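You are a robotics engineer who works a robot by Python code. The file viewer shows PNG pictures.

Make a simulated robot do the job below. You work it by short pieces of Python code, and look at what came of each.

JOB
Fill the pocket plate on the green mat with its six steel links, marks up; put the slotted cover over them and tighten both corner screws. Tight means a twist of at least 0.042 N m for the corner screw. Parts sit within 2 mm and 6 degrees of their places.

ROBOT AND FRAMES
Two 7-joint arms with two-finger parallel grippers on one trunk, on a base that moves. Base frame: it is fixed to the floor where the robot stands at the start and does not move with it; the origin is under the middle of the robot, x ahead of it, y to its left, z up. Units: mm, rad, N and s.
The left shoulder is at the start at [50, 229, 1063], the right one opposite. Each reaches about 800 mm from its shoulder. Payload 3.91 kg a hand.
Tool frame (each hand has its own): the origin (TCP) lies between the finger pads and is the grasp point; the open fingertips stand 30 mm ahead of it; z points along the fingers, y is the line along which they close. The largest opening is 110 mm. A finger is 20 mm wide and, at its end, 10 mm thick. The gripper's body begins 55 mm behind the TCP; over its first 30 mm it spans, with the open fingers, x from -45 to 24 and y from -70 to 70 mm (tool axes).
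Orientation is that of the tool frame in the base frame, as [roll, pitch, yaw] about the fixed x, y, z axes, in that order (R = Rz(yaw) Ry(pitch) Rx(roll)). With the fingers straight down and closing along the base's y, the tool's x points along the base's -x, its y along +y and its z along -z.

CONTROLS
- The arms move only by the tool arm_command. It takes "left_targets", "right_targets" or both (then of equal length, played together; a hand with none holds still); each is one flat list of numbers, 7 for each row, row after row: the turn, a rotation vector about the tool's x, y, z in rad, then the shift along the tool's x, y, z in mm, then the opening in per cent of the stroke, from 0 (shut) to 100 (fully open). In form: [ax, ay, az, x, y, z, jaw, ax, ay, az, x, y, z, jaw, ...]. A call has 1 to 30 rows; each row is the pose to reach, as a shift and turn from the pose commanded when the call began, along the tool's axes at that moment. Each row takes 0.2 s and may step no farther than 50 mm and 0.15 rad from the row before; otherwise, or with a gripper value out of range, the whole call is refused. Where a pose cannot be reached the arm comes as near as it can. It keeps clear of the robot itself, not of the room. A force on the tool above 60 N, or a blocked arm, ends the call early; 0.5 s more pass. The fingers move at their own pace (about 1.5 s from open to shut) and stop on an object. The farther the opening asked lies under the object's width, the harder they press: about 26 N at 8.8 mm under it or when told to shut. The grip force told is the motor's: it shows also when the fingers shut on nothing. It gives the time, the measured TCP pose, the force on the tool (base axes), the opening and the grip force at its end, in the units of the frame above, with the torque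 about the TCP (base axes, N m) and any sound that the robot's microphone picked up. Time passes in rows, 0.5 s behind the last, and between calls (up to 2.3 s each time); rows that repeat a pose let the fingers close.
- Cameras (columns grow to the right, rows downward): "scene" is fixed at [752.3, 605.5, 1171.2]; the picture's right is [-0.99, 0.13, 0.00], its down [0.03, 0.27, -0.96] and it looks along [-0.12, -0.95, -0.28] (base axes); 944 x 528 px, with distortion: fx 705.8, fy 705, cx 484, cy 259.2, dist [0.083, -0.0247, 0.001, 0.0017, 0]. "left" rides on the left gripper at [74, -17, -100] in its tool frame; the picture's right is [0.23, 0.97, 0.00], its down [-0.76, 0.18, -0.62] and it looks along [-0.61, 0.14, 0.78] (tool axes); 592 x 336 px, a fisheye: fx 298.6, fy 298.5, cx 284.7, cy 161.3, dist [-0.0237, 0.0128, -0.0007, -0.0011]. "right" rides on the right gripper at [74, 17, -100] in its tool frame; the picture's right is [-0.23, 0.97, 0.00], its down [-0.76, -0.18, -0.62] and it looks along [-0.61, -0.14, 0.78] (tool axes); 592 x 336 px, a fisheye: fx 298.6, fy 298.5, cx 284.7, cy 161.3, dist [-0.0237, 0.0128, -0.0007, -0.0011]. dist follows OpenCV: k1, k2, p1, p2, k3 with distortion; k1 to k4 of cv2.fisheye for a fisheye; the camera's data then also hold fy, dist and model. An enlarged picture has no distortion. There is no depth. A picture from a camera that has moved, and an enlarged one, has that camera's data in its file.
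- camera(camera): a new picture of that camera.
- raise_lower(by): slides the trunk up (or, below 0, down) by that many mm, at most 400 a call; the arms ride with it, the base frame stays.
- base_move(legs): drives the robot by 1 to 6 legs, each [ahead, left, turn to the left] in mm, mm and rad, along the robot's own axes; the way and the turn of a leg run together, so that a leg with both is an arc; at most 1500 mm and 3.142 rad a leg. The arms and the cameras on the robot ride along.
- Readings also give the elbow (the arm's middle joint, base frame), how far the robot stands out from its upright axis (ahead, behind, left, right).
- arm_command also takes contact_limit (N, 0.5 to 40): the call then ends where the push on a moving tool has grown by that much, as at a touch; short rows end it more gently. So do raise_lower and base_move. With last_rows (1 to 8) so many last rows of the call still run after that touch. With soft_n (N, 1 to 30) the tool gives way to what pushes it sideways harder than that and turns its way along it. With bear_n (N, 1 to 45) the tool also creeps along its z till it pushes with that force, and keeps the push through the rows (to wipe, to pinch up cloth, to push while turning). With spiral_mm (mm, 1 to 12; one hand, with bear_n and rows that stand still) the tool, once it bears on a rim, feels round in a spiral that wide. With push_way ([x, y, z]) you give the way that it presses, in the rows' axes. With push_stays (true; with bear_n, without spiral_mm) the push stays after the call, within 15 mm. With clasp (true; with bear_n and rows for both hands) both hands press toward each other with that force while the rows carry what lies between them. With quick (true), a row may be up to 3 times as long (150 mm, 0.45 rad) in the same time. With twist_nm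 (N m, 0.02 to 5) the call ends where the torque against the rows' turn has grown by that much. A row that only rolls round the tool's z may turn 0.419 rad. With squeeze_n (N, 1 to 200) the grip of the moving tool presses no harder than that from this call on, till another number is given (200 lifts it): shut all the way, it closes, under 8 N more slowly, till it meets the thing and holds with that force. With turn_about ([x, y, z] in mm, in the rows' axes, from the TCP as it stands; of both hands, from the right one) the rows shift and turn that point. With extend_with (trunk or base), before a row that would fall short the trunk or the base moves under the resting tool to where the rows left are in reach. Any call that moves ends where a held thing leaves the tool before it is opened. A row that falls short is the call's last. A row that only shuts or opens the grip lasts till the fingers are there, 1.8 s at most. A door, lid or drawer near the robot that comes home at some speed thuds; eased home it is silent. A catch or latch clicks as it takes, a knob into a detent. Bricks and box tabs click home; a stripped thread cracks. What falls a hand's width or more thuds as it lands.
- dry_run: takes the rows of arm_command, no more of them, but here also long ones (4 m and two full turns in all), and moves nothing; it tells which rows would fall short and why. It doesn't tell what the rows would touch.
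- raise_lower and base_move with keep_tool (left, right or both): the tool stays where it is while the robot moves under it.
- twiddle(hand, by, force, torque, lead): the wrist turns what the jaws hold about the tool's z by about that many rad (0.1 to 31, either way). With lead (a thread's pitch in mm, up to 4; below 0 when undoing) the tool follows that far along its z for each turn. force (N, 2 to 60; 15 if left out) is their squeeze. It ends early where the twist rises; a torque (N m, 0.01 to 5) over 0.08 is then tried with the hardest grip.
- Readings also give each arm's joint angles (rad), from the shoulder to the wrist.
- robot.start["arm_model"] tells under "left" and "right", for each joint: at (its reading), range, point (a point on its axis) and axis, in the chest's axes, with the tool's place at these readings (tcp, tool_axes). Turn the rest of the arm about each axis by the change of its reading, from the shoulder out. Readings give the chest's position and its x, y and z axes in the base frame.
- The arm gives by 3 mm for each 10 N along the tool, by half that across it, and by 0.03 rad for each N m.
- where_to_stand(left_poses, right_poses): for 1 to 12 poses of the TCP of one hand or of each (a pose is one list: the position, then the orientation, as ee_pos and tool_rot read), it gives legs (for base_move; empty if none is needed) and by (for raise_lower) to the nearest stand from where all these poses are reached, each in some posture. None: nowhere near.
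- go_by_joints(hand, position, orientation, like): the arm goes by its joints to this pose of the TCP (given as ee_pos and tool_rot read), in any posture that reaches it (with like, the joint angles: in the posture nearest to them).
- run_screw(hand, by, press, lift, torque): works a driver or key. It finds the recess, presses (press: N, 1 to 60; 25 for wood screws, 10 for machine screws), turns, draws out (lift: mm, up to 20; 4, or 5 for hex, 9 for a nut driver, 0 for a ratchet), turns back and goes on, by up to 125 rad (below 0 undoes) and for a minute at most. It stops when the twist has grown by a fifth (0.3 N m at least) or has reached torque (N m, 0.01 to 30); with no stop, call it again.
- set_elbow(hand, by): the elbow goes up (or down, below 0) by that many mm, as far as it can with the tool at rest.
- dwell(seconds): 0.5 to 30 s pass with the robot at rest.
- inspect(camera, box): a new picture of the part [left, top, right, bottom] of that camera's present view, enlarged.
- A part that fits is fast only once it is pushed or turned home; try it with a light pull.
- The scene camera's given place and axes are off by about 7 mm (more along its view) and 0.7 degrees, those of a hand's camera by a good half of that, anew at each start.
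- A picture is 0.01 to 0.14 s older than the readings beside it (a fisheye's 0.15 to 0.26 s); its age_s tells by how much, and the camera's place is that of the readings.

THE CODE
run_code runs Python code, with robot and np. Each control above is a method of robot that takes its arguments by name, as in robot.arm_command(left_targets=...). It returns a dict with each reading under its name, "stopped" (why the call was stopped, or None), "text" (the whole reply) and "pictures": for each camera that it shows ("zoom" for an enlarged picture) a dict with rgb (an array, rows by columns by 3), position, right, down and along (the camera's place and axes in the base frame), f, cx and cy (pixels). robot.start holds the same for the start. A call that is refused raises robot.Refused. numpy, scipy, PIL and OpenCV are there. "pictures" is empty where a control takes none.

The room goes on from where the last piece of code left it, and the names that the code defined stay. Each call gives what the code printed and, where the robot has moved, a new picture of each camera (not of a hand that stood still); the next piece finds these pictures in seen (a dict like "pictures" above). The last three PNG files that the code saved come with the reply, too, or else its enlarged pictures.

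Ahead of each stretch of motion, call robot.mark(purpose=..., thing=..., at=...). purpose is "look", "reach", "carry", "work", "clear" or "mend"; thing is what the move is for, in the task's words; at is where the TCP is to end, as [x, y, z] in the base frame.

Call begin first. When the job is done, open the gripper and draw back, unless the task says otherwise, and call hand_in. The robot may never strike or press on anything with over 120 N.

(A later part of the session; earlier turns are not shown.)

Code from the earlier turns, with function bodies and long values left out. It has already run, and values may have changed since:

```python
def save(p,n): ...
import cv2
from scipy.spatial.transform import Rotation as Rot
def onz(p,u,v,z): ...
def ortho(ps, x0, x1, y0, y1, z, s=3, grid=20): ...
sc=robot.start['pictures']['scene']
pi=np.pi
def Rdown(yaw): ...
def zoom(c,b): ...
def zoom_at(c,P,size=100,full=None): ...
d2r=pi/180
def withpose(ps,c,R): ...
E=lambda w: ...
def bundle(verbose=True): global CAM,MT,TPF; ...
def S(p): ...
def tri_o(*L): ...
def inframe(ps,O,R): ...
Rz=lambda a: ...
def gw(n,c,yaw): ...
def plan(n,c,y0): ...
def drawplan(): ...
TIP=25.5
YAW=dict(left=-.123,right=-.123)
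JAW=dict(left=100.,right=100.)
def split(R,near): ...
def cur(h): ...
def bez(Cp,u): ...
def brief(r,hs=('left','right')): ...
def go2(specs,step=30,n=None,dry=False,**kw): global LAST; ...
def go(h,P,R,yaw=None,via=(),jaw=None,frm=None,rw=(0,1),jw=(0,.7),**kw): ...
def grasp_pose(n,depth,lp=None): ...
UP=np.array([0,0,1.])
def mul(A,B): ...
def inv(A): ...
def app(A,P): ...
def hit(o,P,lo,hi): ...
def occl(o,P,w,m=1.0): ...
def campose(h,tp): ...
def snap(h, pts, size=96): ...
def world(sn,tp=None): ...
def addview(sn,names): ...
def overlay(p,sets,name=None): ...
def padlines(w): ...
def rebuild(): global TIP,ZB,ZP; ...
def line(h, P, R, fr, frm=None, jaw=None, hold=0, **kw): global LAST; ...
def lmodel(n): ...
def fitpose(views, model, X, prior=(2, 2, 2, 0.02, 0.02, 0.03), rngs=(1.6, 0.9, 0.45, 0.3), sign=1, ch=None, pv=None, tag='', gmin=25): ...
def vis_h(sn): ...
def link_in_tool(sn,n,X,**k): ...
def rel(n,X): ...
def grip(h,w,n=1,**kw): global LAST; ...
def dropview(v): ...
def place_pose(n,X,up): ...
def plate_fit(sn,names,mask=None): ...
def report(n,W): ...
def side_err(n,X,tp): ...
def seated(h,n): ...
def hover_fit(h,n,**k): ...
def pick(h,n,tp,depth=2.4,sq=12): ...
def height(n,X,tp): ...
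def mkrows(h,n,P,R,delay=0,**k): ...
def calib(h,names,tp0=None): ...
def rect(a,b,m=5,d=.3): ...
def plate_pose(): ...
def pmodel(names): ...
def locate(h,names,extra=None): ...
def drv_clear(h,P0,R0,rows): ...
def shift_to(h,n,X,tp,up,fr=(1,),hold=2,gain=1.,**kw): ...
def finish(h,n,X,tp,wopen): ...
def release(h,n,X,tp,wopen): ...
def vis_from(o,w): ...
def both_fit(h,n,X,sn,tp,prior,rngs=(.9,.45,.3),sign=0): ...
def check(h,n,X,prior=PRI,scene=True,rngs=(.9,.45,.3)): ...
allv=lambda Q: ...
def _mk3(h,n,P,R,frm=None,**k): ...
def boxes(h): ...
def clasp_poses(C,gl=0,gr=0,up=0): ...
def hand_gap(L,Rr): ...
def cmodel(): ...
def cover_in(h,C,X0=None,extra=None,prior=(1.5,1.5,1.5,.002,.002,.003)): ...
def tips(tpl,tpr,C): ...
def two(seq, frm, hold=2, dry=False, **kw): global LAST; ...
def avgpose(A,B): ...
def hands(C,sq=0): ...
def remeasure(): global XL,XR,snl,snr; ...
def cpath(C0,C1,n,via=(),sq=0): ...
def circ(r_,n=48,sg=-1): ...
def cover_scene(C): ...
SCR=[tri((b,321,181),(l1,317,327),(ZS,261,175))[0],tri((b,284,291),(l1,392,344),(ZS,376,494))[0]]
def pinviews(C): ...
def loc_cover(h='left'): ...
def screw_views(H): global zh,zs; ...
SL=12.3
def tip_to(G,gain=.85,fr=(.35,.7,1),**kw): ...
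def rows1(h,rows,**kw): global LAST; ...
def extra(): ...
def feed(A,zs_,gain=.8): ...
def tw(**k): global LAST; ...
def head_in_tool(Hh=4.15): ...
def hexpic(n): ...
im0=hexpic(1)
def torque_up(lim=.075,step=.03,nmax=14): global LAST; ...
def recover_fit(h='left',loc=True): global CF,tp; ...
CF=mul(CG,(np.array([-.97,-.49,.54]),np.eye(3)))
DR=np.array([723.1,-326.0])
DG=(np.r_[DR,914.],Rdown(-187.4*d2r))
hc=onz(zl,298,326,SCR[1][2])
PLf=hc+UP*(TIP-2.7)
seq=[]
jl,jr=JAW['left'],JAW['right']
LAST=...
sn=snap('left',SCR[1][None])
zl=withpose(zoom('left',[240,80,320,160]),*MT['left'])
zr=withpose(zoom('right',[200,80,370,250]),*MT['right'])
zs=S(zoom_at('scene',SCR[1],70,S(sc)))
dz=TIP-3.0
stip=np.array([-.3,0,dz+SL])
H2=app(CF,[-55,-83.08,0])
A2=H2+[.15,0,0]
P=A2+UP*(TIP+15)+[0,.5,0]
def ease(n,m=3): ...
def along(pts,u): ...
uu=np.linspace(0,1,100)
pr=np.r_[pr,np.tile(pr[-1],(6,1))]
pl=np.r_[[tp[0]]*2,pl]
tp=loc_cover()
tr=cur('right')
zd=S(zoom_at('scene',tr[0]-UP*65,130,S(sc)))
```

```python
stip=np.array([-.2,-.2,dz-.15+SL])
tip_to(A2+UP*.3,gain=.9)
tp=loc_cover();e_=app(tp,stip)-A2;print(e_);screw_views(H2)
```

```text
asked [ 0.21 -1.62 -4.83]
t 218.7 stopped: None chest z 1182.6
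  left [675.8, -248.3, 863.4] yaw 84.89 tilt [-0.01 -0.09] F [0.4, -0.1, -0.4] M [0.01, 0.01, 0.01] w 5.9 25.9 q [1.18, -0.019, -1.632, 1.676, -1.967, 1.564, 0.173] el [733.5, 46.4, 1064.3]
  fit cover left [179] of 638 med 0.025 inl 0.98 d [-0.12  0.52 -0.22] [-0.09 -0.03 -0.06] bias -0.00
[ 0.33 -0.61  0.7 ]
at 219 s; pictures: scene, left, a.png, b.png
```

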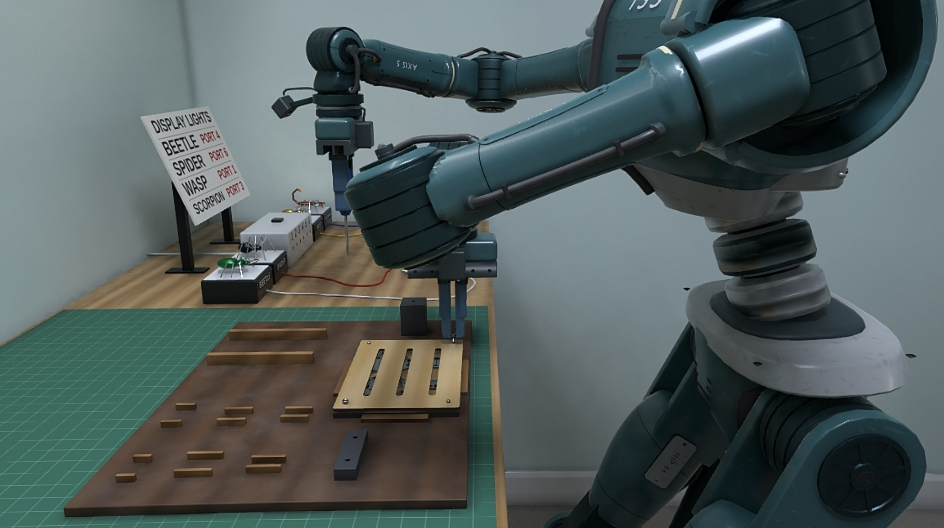

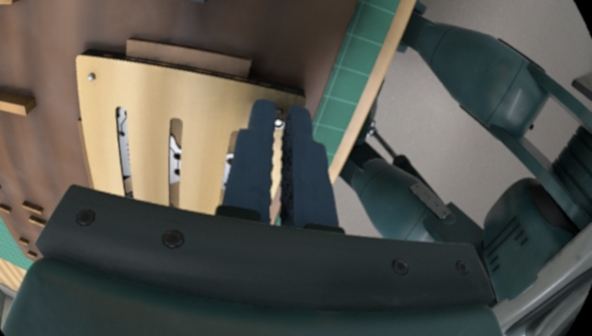

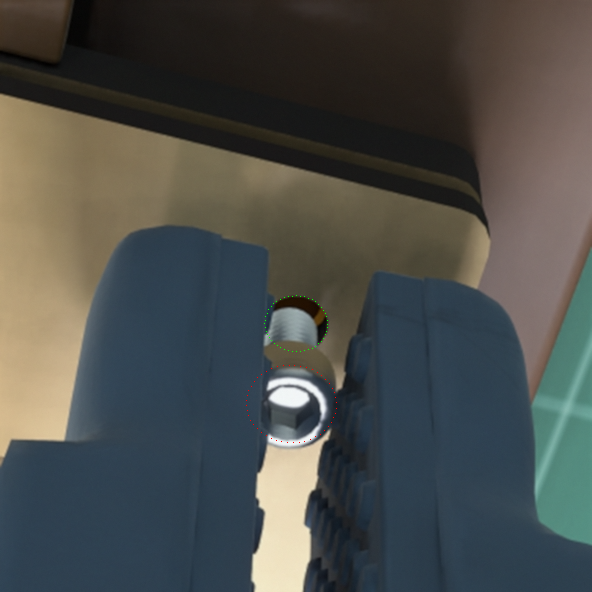

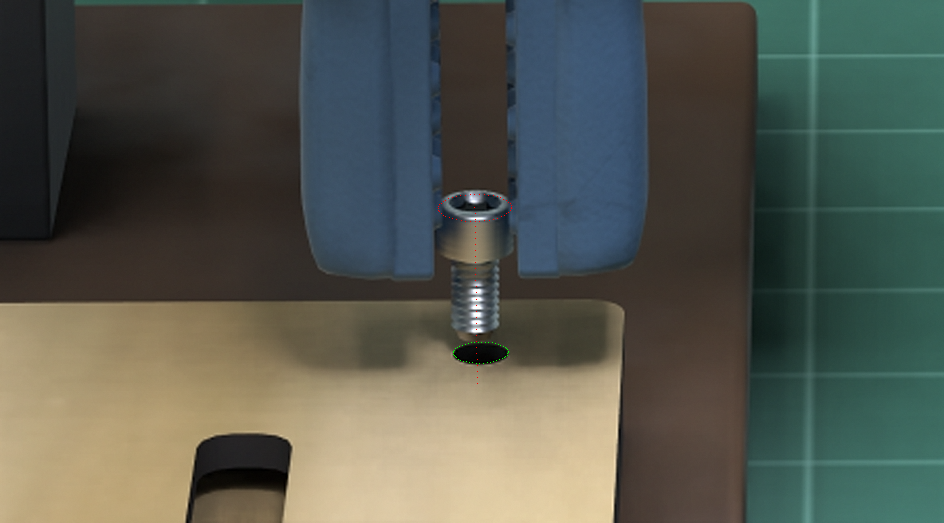

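```python
d=A2-app(tp,stip)
rows=[np.r_[0,0,0,tp[1].T@np.r_[d[:2]*.55,d[2]+z_],JAW['left']] for z_ in [.1,-.8,-1.9,-3,-4,-4.7,-5.3,-5.3,-5.3]]
rows1('left',rows,contact_limit=3)
recover_fit();print(app(inv(CF),app(tp,stip))-[-55,-83.08,0]);screw_views(H2)
```

```text
t 220.8 stopped: stopped in row 8 (left hand): the force on the tool changed by as much as was asked; the commanded pose now lies on the row's line, as far along as the tool got chest z 1182.5
  left [675.9, -248.6, 857.2] yaw 84.89 tilt [ 0.05 -0.1 ] F [-0.4, -0.3, -1.2] M [0.04, 0.0, 0.0] w 5.9 25.5 q [1.173, -0.019, -1.641, 1.669, -1.976, 1.553, 0.169] el [732.7, 45.4, 1060.7]
["left joints allow a turn about the tool's z of: [3.142, -3.142]"]
  fit cover [555] of 638 med 0.025 inl 0.95 d [-0.1  -0.32  0.01] [ 0.01  0.   -0.01] bias 0.03
  fit cover [547] of 638 med 0.023 inl 0.99 d [-0.   -0.    0.01] [ 0.01  0.   -0.  ] bias 0.03
cover vs first plate place [-1.05 -0.55  0.55] [0.01 0.   0.06] at screws [-1.14 -0.49 -0.97 -0.6 ]
  fit cover left [166] of 638 med 0.020 inl 0.97 d [ 1.06 -0.18 -0.68] [-0.04 -0.   -0.01] bias -0.00
[ 0.29  0.14 -5.42]
at 221 s; pictures: scene, left, c.png, a.png, b.png
```

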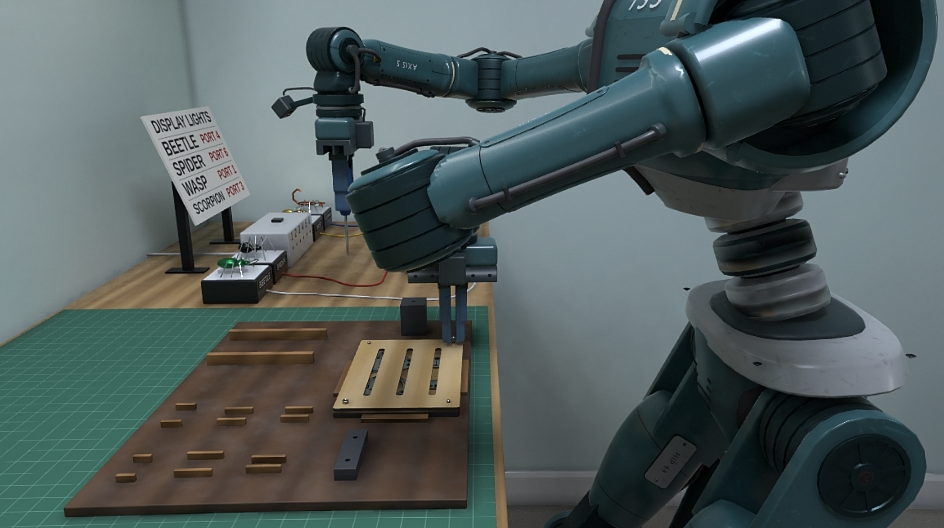

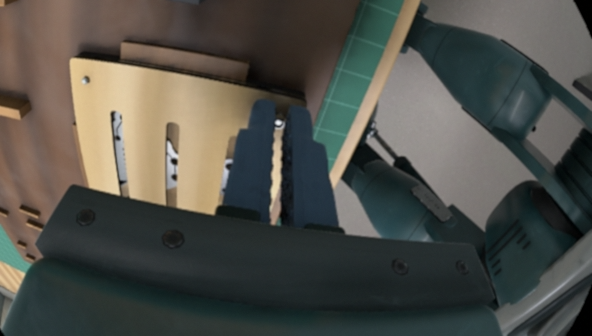

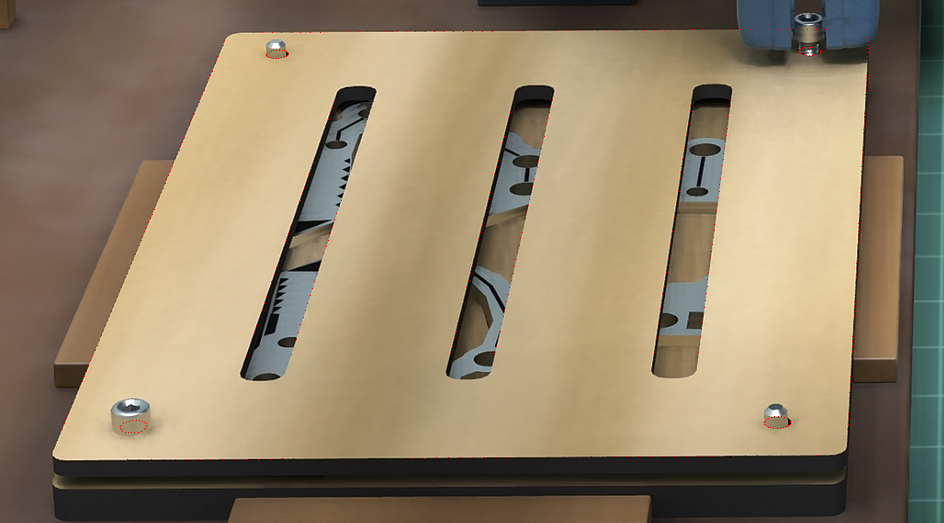

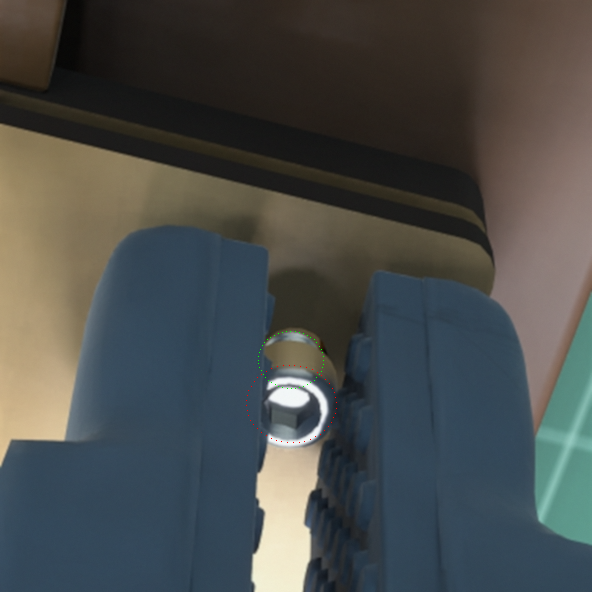

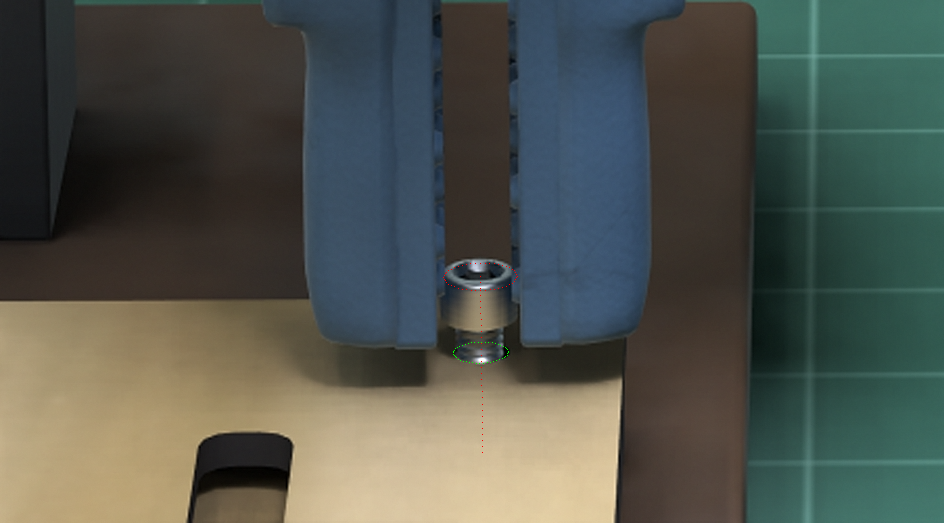

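```python
robot.mark(purpose='work',thing='second corner screw',at=(H2+UP*(TIP+1)).tolist())
tw.j7=LAST['left_joint angles'][6]
tw(by=31,force=15,torque=.07,lead=.7)
recover_fit();save(zoom_at('scene',H2+UP*8,60,S(sc)),'b.png');save(zoom('left',[240,70,320,150]),'a.png')
print(app(inv(CF),app(tp,[[x,y,TIP] for x in (-10,10) for y in (-17,17)])))
```

```text
t 282.6 stopped: None chest z 1182.6
  left [676.5, -247.8, 854.0] yaw -73.20 tilt [-0.84  0.2 ] F [0.4, 0.9, -0.1] M [0.01, 0.02, 0.0] w 12.6 0.1 q [1.491, -0.079, -1.943, 1.67, -1.695, 1.203, -2.506] el [753.8, 26.7, 1148.8]
['left_mean force: [-0.47, 0.3, -0.06]', 'fingers rolled: 30.997', 'strokes: 11']
  fit cover [537] of 638 med 0.018 inl 0.95 d [0.76 0.62 0.01] [0.01 0.   0.47] bias 0.03
  fit cover [530] of 638 med 0.015 inl 0.98 d [ 0.   -0.    0.01] [ 0.01  0.   -0.  ] bias 0.03
cover vs first plate place [-0.3   0.07  0.55] [0.01 0.   0.53] at screws [-1.06  0.57  0.46 -0.44]
  fit cover left [480] of 638 med 0.038 inl 0.96 d [-0.35 -0.25 -0.81] [-0.03 -0.03 -0.01] bias -0.03
[[-65.95 -99.44   1.29]
 [-34.8  -85.81   0.96]
 [-73.97 -81.11   1.01]
 [-42.82 -67.49   0.69]]
at 283 s; pictures: scene, left, c.png, b.png, a.png
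```

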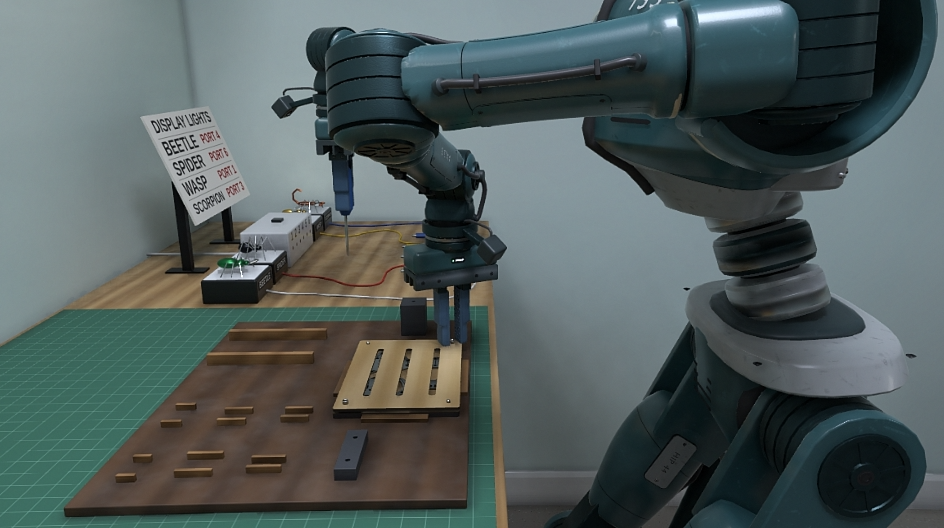

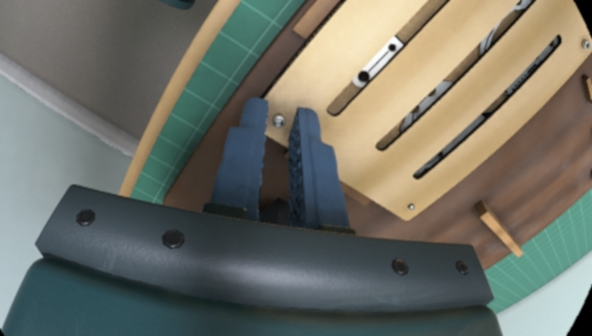

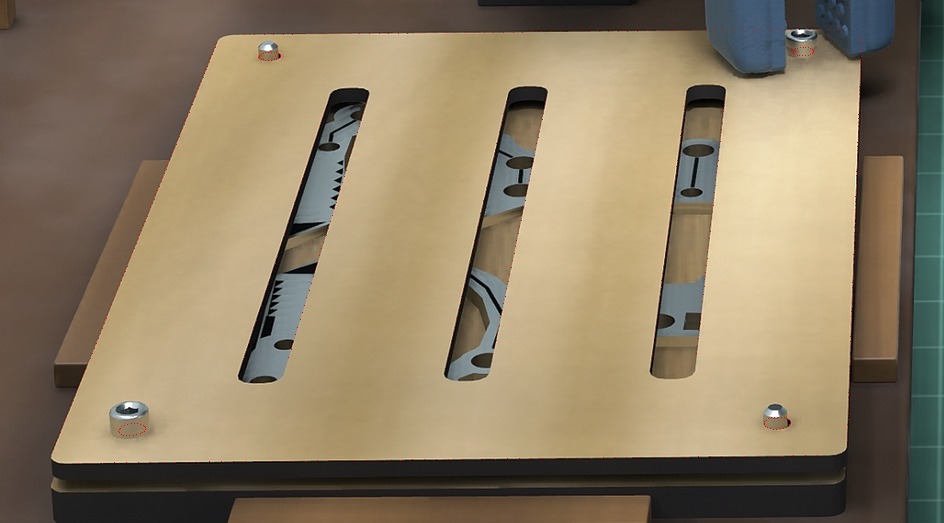

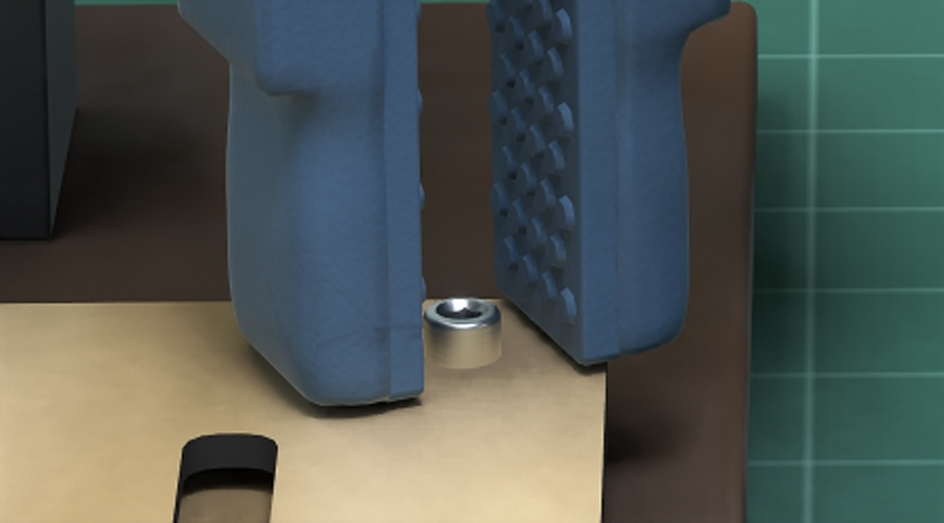

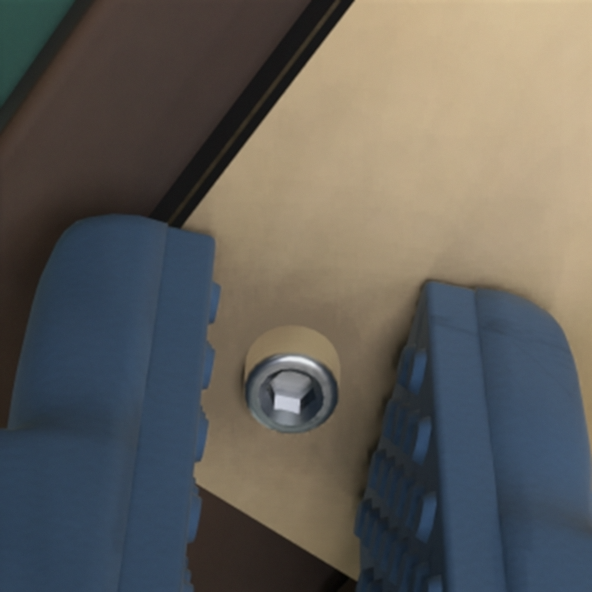

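```python
im3=hexpic(-1);zb=withpose(zoom('right',[262,60,308,106]),*MT['right'])
hx=lambda r_,a0,z_:np.array([[r_*np.cos(a0+k*pi/3),r_*np.sin(a0+k*pi/3),z_] for k in range(6)])
ob=overlay(zb,[(hx(1.73,0,98.9),(255,0,0))]);ob=(255*(ob/255.)**.6).astype(np.uint8)
save(np.hstack([im0,im3,cv2.resize(ob[100:320,186:406],(440,440),interpolation=cv2.INTER_CUBIC)]),'a.png')
save(zoom_at('scene',app(cur('right'),[0,0,90]),40,S(sc)),'b.png')
```

```text
at 283 s; pictures: a.png, b.png
```

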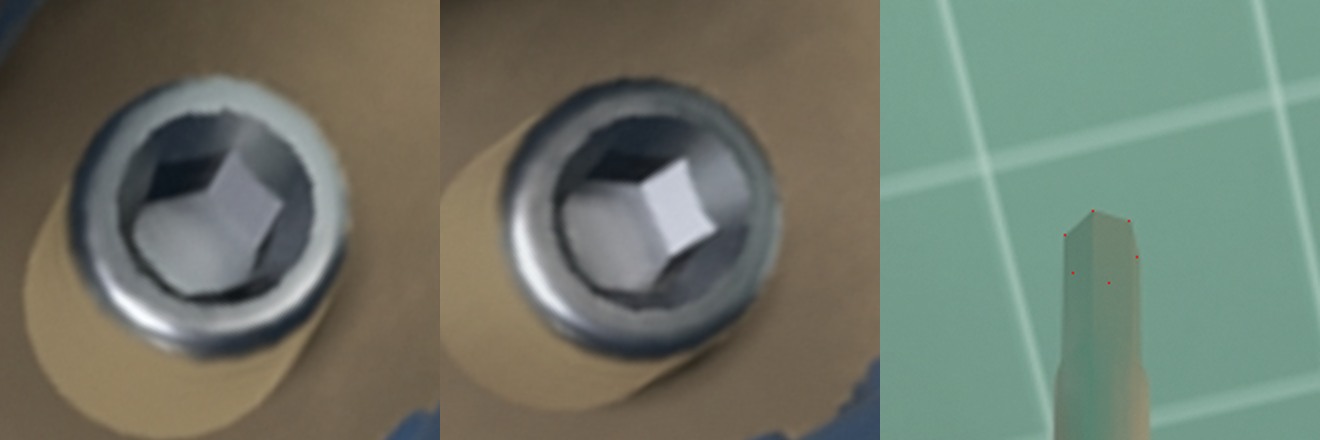

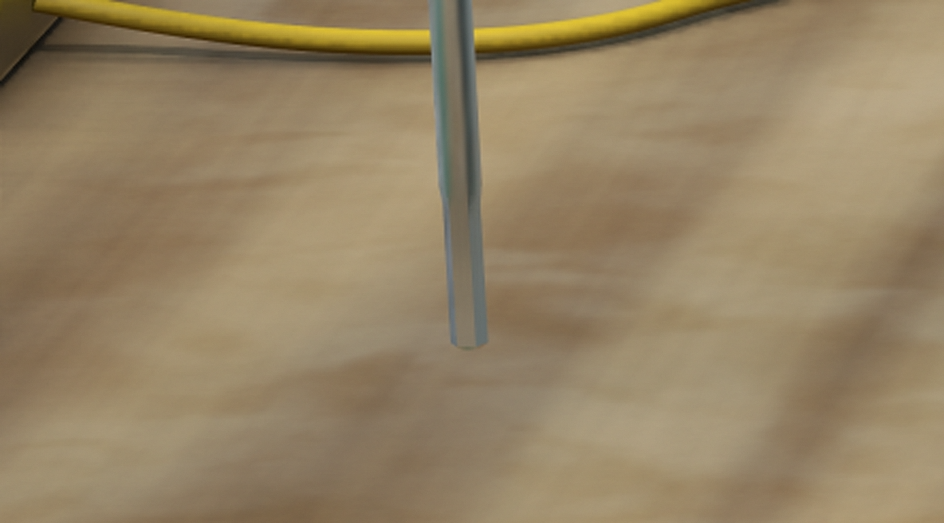

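```python
LT=98.9;HH=4.1
S2=app(CF,[-54.85,-82.8,HH]);tr=loc_cover('right');PR=S2+UP*(LT+6)
sp=dict(left=dict(P=[900,140,960],R=Rdown(15*d2r),yaw=15*d2r,via=[tp[0]+UP*80,[720,-50,950]],rw=(.1,.9),frm=tp),right=dict(P=PR,R=Rdown(-102.8*d2r),yaw=-102.8*d2r,via=[[730,-330,1010],PR+UP*65],rw=(0,.85),delay=6,frm=tr))
go2(sp,dry=True,n=24);rw={h:mkrows(h,24,**s)[0] for h,s in sp.items()}
ps_=[[mul(f,(rw[h][i,3:6],E(rw[h][i,:3]))) for h,f in (('left',tp),('right',tr))] for i in range(24)]
g_=np.array([hand_gap(*p) for p in ps_]);tips_=np.array([app(p[1],[0,0,LT]) for p in ps_]);print(g_);print(tips_[8:])
assert g_.min()>50 and all(t[2]>870 or np.linalg.norm(t[:2]-DR)>35 for t in tips_)
robot.mark(purpose='carry',thing='driver to the second corner screw',at=(S2+UP*(LT-2)).tolist())
go2(sp,n=24)
def bit_views(Sx):
    global tr
    tr=loc_cover('right');print('tip - head',app(tr,[0,0,LT])-Sx,'yaw',split(tr[1],YAW['right'])[0]/d2r)
    zb=withpose(zoom('right',[260,55,310,105]),*campose('right',tr));zs=S(zoom_at('scene',Sx+UP*3,50,S(sc)))
    sets=[(app(tr,hx(1.73,0,LT)),(255,0,0)),(Sx+circ(3)[0],(0,255,0))]
    save(np.hstack([overlay(zb,sets),ortho([zb],Sx[0]-7.4,Sx[0]+7.401,Sx[1]-7.4,Sx[1]+7.401,Sx[2],40,0)]),'a.png');overlay(zs,sets,'b.png')
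bit_views(S2)
```

```text
fit cover right [467] of 638 med 0.037 inl 0.98 d [-0.13  0.14 -0.92] [-0.03 -0.06 -0.04] bias 0.01
24 [(np.float64(25.619604647212356), np.float64(0.10123407770347592)), (np.float64(20.079936569874803), np.float64(0.13378408109372178))] every row is in reach
[115.3 117.  124.1 136.1 150.5 165.8 176.  184.3 182.4 180.7 176.4 180.7 196.4 207.6 207.6 206.3 215.3 212.6 221.1 235.8 246.6 250.4 250.4 250.4]
[[ 796.   -406.54  903.54]
 [ 783.23 -391.07  904.35]
 [ 770.6  -375.46  904.74]
 [ 758.12 -359.74  904.63]
 [ 745.79 -343.9   903.86]
 [ 733.65 -328.    902.27]
 [ 721.73 -312.07  899.58]
 [ 710.13 -296.24  895.36]
 [ 699.04 -280.79  888.95]
 [ 688.98 -266.44  879.26]
 [ 681.08 -254.9   865.  ]
 [ 677.37 -249.37  849.74]
 [ 676.59 -248.17  839.81]
 [ 676.54 -248.1   836.47]
 [ 676.54 -248.1   836.44]
 [ 676.54 -248.1   836.44]]
t 287.5 stopped: None chest z 1181.4
  left [898.1, 141.6, 960.6] yaw 15.16 tilt [-0.   -0.12] F [1.2, 1.0, 0.6] M [-0.01, 0.0, 0.01] w 12.6 0.1 q [1.761, 0.977, -1.932, 1.637, -1.478, 1.361, -2.122] el [668.6, 327.4, 1210.3]
  right [676.0, -247.4, 934.1] yaw -102.88 tilt [0.05 0.2 ] F [-0.3, 0.3, -0.2] M [0.05, -0.02, 0.0] w 19.6 26.2 q [1.211, 0.623, -1.422, 2.239, -1.838, 1.696, 0.108] el [622.8, -541.0, 1086.1]
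  fit cover right [171] of 638 med 0.018 inl 0.96 d [-0.7   0.33 -1.11] [-0.01 -0.01 -0.04] bias 0.03
tip - head [-0.5  -0.14  5.69] yaw -102.845035842211
at 288 s; pictures: scene, right, left, a.png, b.png
```

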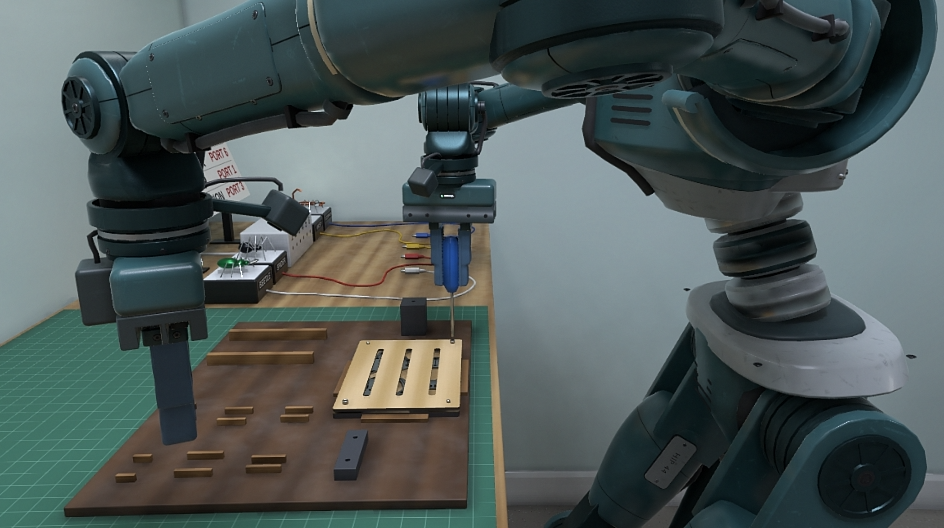

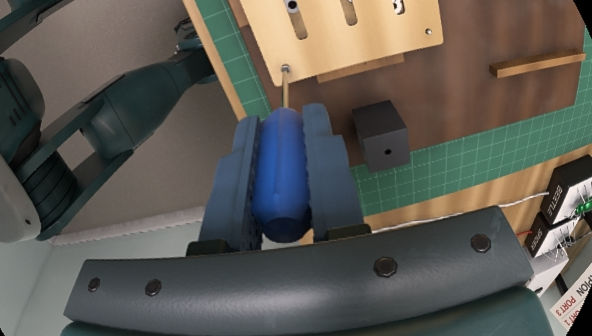

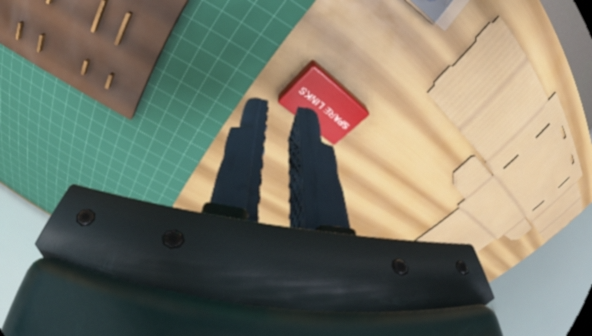

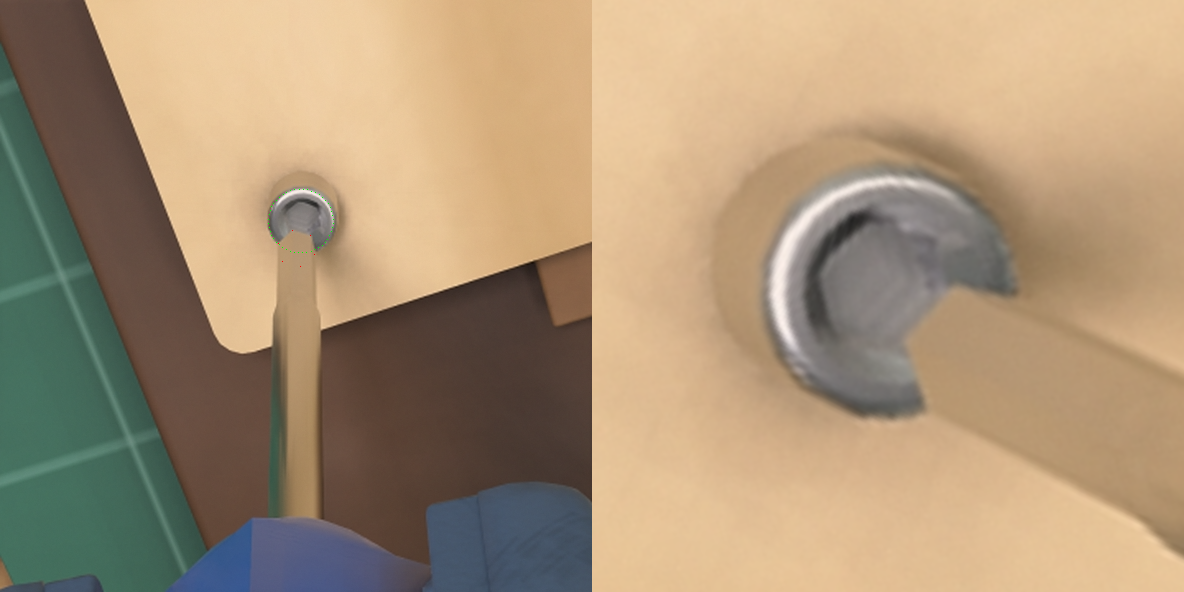

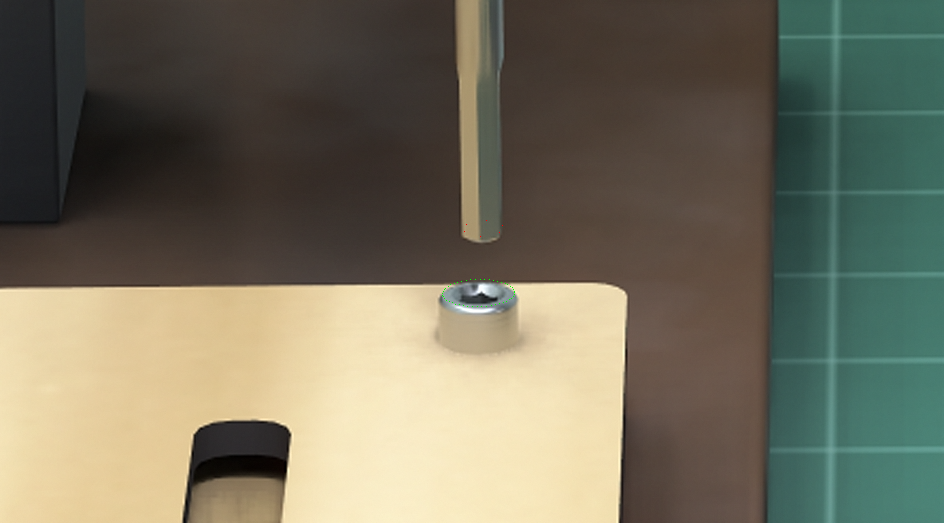

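```python
def sink(dxy,zs_,**k):
    return rows1('right',[np.r_[0,0,0,tr[1].T@np.r_[np.array(dxy)*min(1,.6*(i+1)),-z_],0] for i,z_ in enumerate(zs_)],**k)
robot.mark(purpose='work',thing='second corner screw',at=(S2+UP*(LT-2)).tolist())
sink([.4,0],[1.5,3.2,4.5,5.5,6.3,7,7.7,8.3,8.3,8.3],contact_limit=4)
bit_views(S2)
```

```text
t 289.7 stopped: None chest z 1181.4
  right [677.0, -247.7, 926.9] yaw -102.88 tilt [0.07 0.31] F [-0.3, 0.8, -0.2] M [-0.03, 0.07, 0.0] w 19.6 26.0 q [1.199, 0.623, -1.436, 2.231, -1.859, 1.684, 0.101] el [622.5, -541.1, 1086.4]
['left_mean force: [0.16, 0.24, 0.23]', "right joints allow a turn about the tool's z of: [2.967, -3.142]"]
  fit cover right [174] of 638 med 0.017 inl 0.96 d [-0.81  0.02  0.27] [-0.01  0.   -0.02] bias 0.03
tip - head [ 0.11 -0.34 -2.45] yaw -102.86831900411984
at 290 s; pictures: scene, right, a.png, b.png
```

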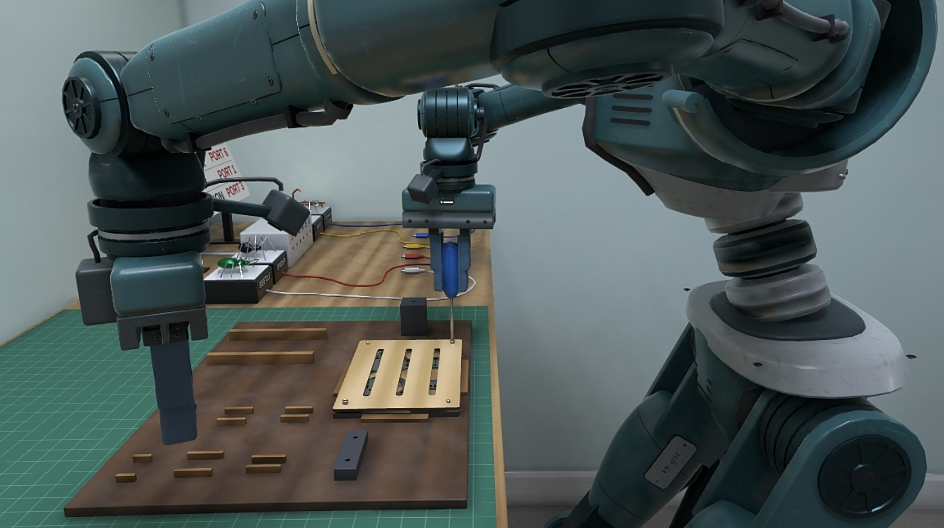

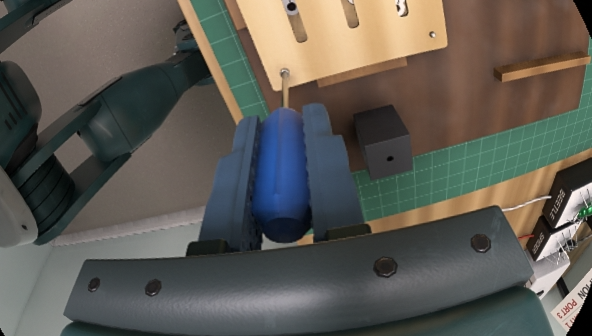

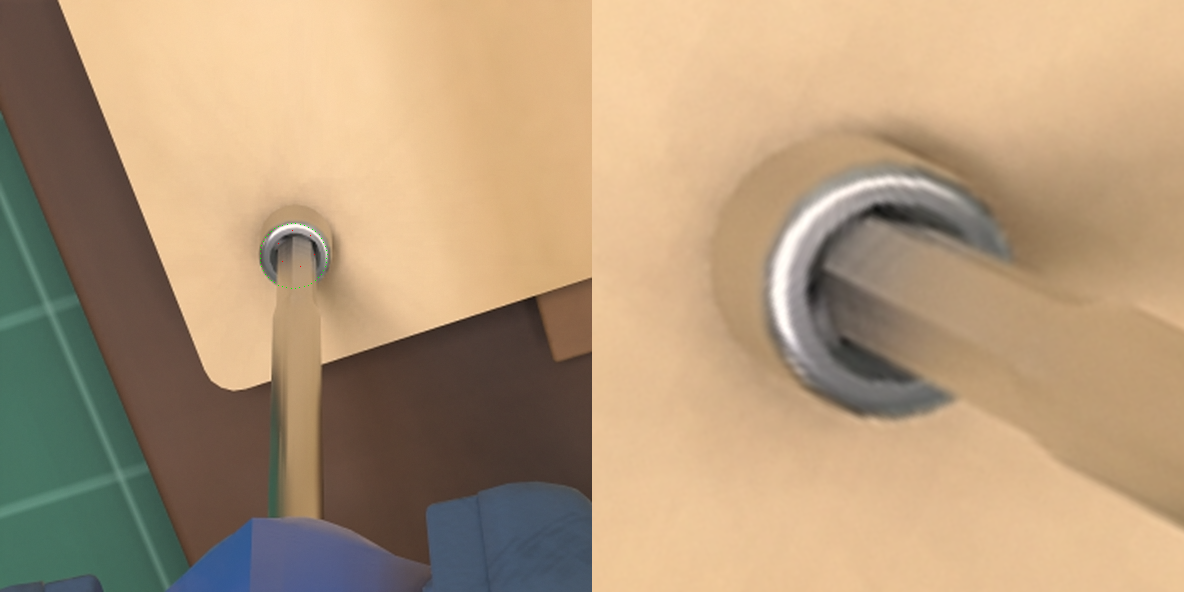

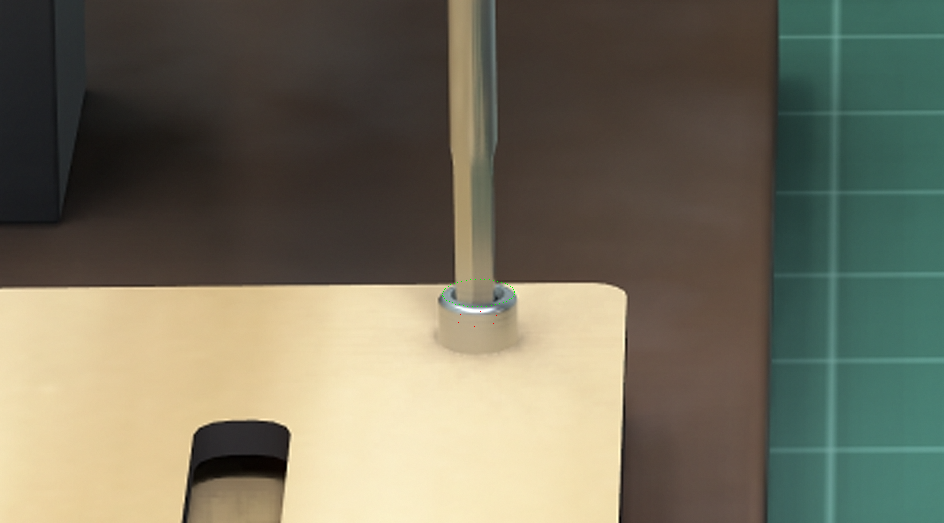

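```python
rows1('right',[[0,0,0,0,0,z_,0] for z_ in (.5,1,1.3)],contact_limit=4)
def drive(lim=.085,step=.07,nmax=20,Ms=None):
    global LAST
    Ms=Ms or []
    for i in range(nmax):
        st=step if len(Ms)<2 or np.mean(Ms[-2:])<.05 else step*.55
        LAST=robot.arm_command(right_targets=[0,0,st,0,0,st*.111,0]);YAW['right']-=st
        Ms.append(LAST['right_ft_torque'][2]);print(LAST['time_s'],LAST['right_ft_torque'],LAST['right_contact_force'],LAST['right_joint angles'][6],LAST['right_grip_width'],LAST['stopped'],[k for k in LAST if k not in robot.start and 'allow' not in k and 'mean' not in k])
        if len(Ms)>=3 and np.mean(Ms[-3:])>=lim or Ms[-1]>.135 or LAST['stopped']:break
    return Ms
Ms=drive()
bit_views(S2)
```

```text
t 290.7 stopped: stopped in row 2 (right hand): the force on the tool changed by as much as was asked; the commanded pose now lies on the row's line, as far along as the tool got chest z 1181.4
  right [676.9, -247.7, 926.7] yaw -102.88 tilt [0.05 0.2 ] F [0.3, -0.1, -0.1] M [0.0, 0.01, 0.0] w 19.6 26.1 q [1.199, 0.625, -1.436, 2.232, -1.861, 1.684, 0.101] el [621.9, -539.7, 1085.8]
["right joints allow a turn about the tool's z of: [2.967, -3.142]"]
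291.2 [0.04, 0.01, -0.03] [0.1, 0.4, -0.3] 0.164 19.6 None []
291.7 [0.01, -0.02, 0.01] [-0.5, 0.2, 0.2] 0.234 19.6 None []
292.3 [0.01, 0.0, 0.03] [-0.1, 0.3, -0.1] 0.305 19.6 None []
292.7 [0.05, 0.01, 0.01] [0.5, 0.0, 0.3] 0.37 19.6 None []
293.3 [0.05, -0.02, -0.01] [-0.3, 0.2, 1.0] 0.438 19.6 None []
293.9 [-0.03, 0.02, 0.04] [-0.8, -0.3, -1.5] 0.511 19.6 None []
294.3 [0.01, -0.04, 0.0] [0.3, 0.1, -0.5] 0.576 19.6 None []
294.9 [-0.03, 0.01, 0.01] [-0.4, -0.2, -0.6] 0.648 19.6 None []
295.3 [-0.01, -0.05, 0.06] [-0.7, 0.1, -0.2] 0.71 19.6 None []
295.9 [-0.01, -0.02, 0.04] [0.5, 0.2, -0.1] 0.782 19.6 None []
296.4 [0.0, 0.0, 0.03] [0.2, -0.3, -1.0] 0.817 19.6 None []
296.9 [-0.09, 0.03, 0.05] [0.9, -0.8, 0.5] 0.888 19.6 None []
297.5 [0.0, -0.05, 0.12] [-0.6, -0.4, 0.1] 0.958 19.6 None []
297.9 [0.04, 0.02, 0.13] [0.4, -0.3, -0.7] 0.991 19.6 None []
  fit cover right [241] of 638 med 0.023 inl 0.98 d [ 2.34 -1.55 -0.26] [-0.21 -0.03 -1.69] bias 0.03
tip - head [-0.24 -0.19 -2.99] yaw -153.30737582622257
at 298 s; pictures: scene, right, a.png, b.png
```

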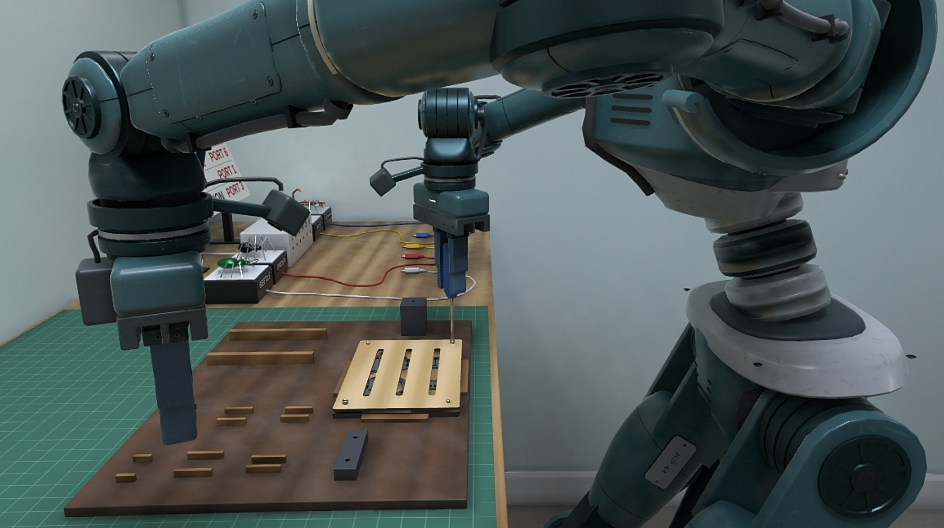

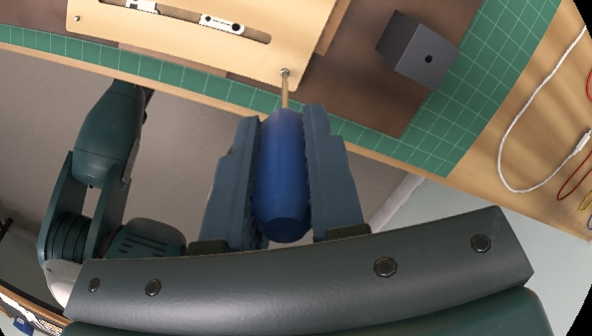

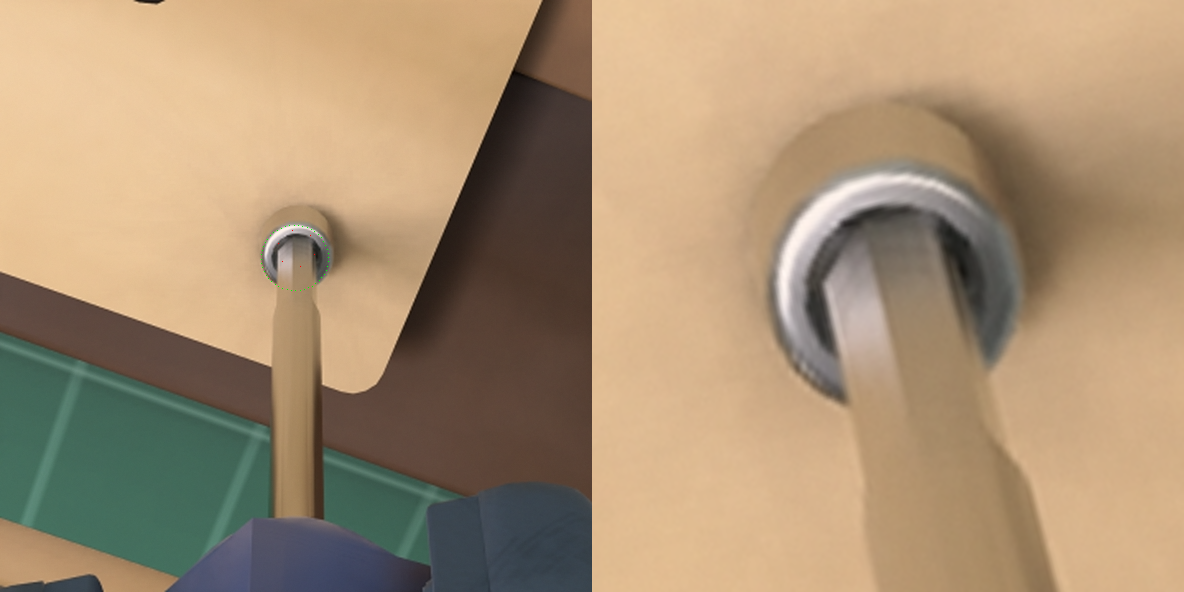

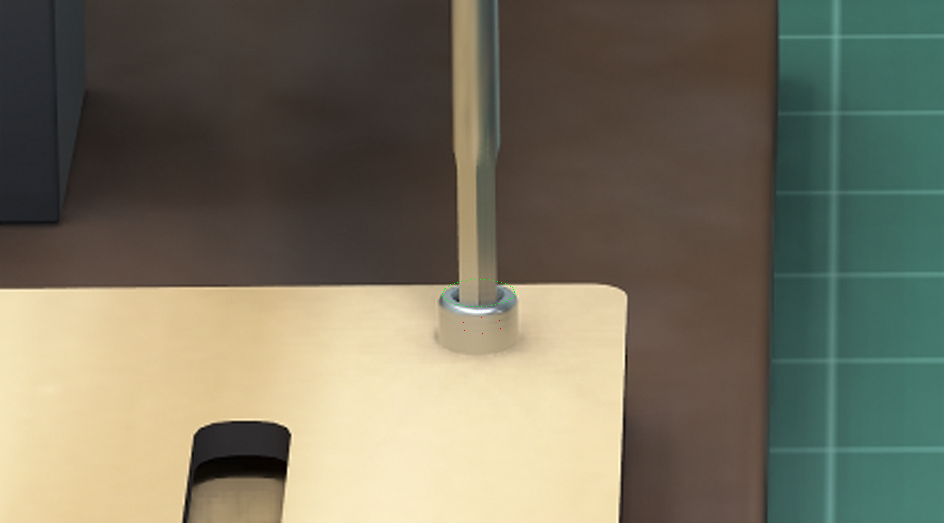

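```python
LAST=robot.dwell(seconds=.5);print(LAST['right_ft_torque'],[k for k in LAST if k not in robot.start]);assert LAST['right_ft_torque'][2]>.05
recover_fit('right');tr=tp
S1=app(CF,[55.25,83.3,HH-.1]);PR=S1+UP*(LT+6)
robot.mark(purpose='carry',thing='driver to the first corner screw',at=(S1+UP*(LT-2)).tolist())
rows1('right',[[0,0,-.04,0,0,0,0],[0,0,-.055,0,0,-1.5,0],[0,0,-.055,0,0,-6,0]])
P0=cur('right')[0]
go('right',PR,Rdown(-147.3*d2r),yaw=-147.3*d2r,via=[P0+UP*30,PR+UP*30],step=25,rw=(.1,.9),frm=mul(tr,(np.array([0,0,-6.]),Rz(-.055))))
bit_views(S1);save(zoom_at('scene',S2,50,S(sc)),'c.png')
```

```text
[0.01, 0.12, 0.11] ['left_mean force', 'right_mean force']
  fit cover [573] of 638 med 0.028 inl 0.96 d [0.06 0.08 0.01] [ 0.02 -0.   -0.03] bias 0.03
  fit cover [566] of 638 med 0.024 inl 0.99 d [ 0.   -0.01  0.01] [ 0.02 -0.   -0.  ] bias 0.03
cover vs first plate place [-0.24  0.13  0.55] [ 0.02 -0.    0.49] at screws [-0.95  0.6   0.47 -0.34]
  fit cover right [249] of 638 med 0.017 inl 0.99 d [-0.41  0.01 -0.63] [-0.08  0.07 -0.04] bias 0.02
t 299.4 stopped: None chest z 1181.4
  right [677.0, -247.3, 931.0] yaw -152.33 tilt [-0.05  0.17] F [1.2, 0.4, -2.4] M [0.07, -0.05, -0.01] w 19.6 26.3 q [1.127, 0.611, -1.344, 2.234, -1.878, 1.759, 0.946] el [616.3, -536.4, 1070.0]
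["right joints allow a turn about the tool's z of: [2.094, -4.014]"]
t 302.4 stopped: None chest z 1181.1
  right [806.8, -93.6, 934.8] yaw -147.51 tilt [-0.18 -0.52] F [0.7, 0.6, -0.1] M [0.02, 0.0, -0.01] w 19.6 25.9 q [1.307, 0.03, -1.435, 1.456, -1.859, 1.665, 0.702] el [700.1, -374.2, 1104.2]
  fit cover right [7] of 638 med 0.063 inl 0.71 d [ 0.23  0.65 -0.2 ] [-0.    0.    0.01] bias 0.00
tip - head [-0.44  0.45  5.96] yaw -147.51683687840196
at 302 s; pictures: scene, right, a.png, b.png, c.png
```

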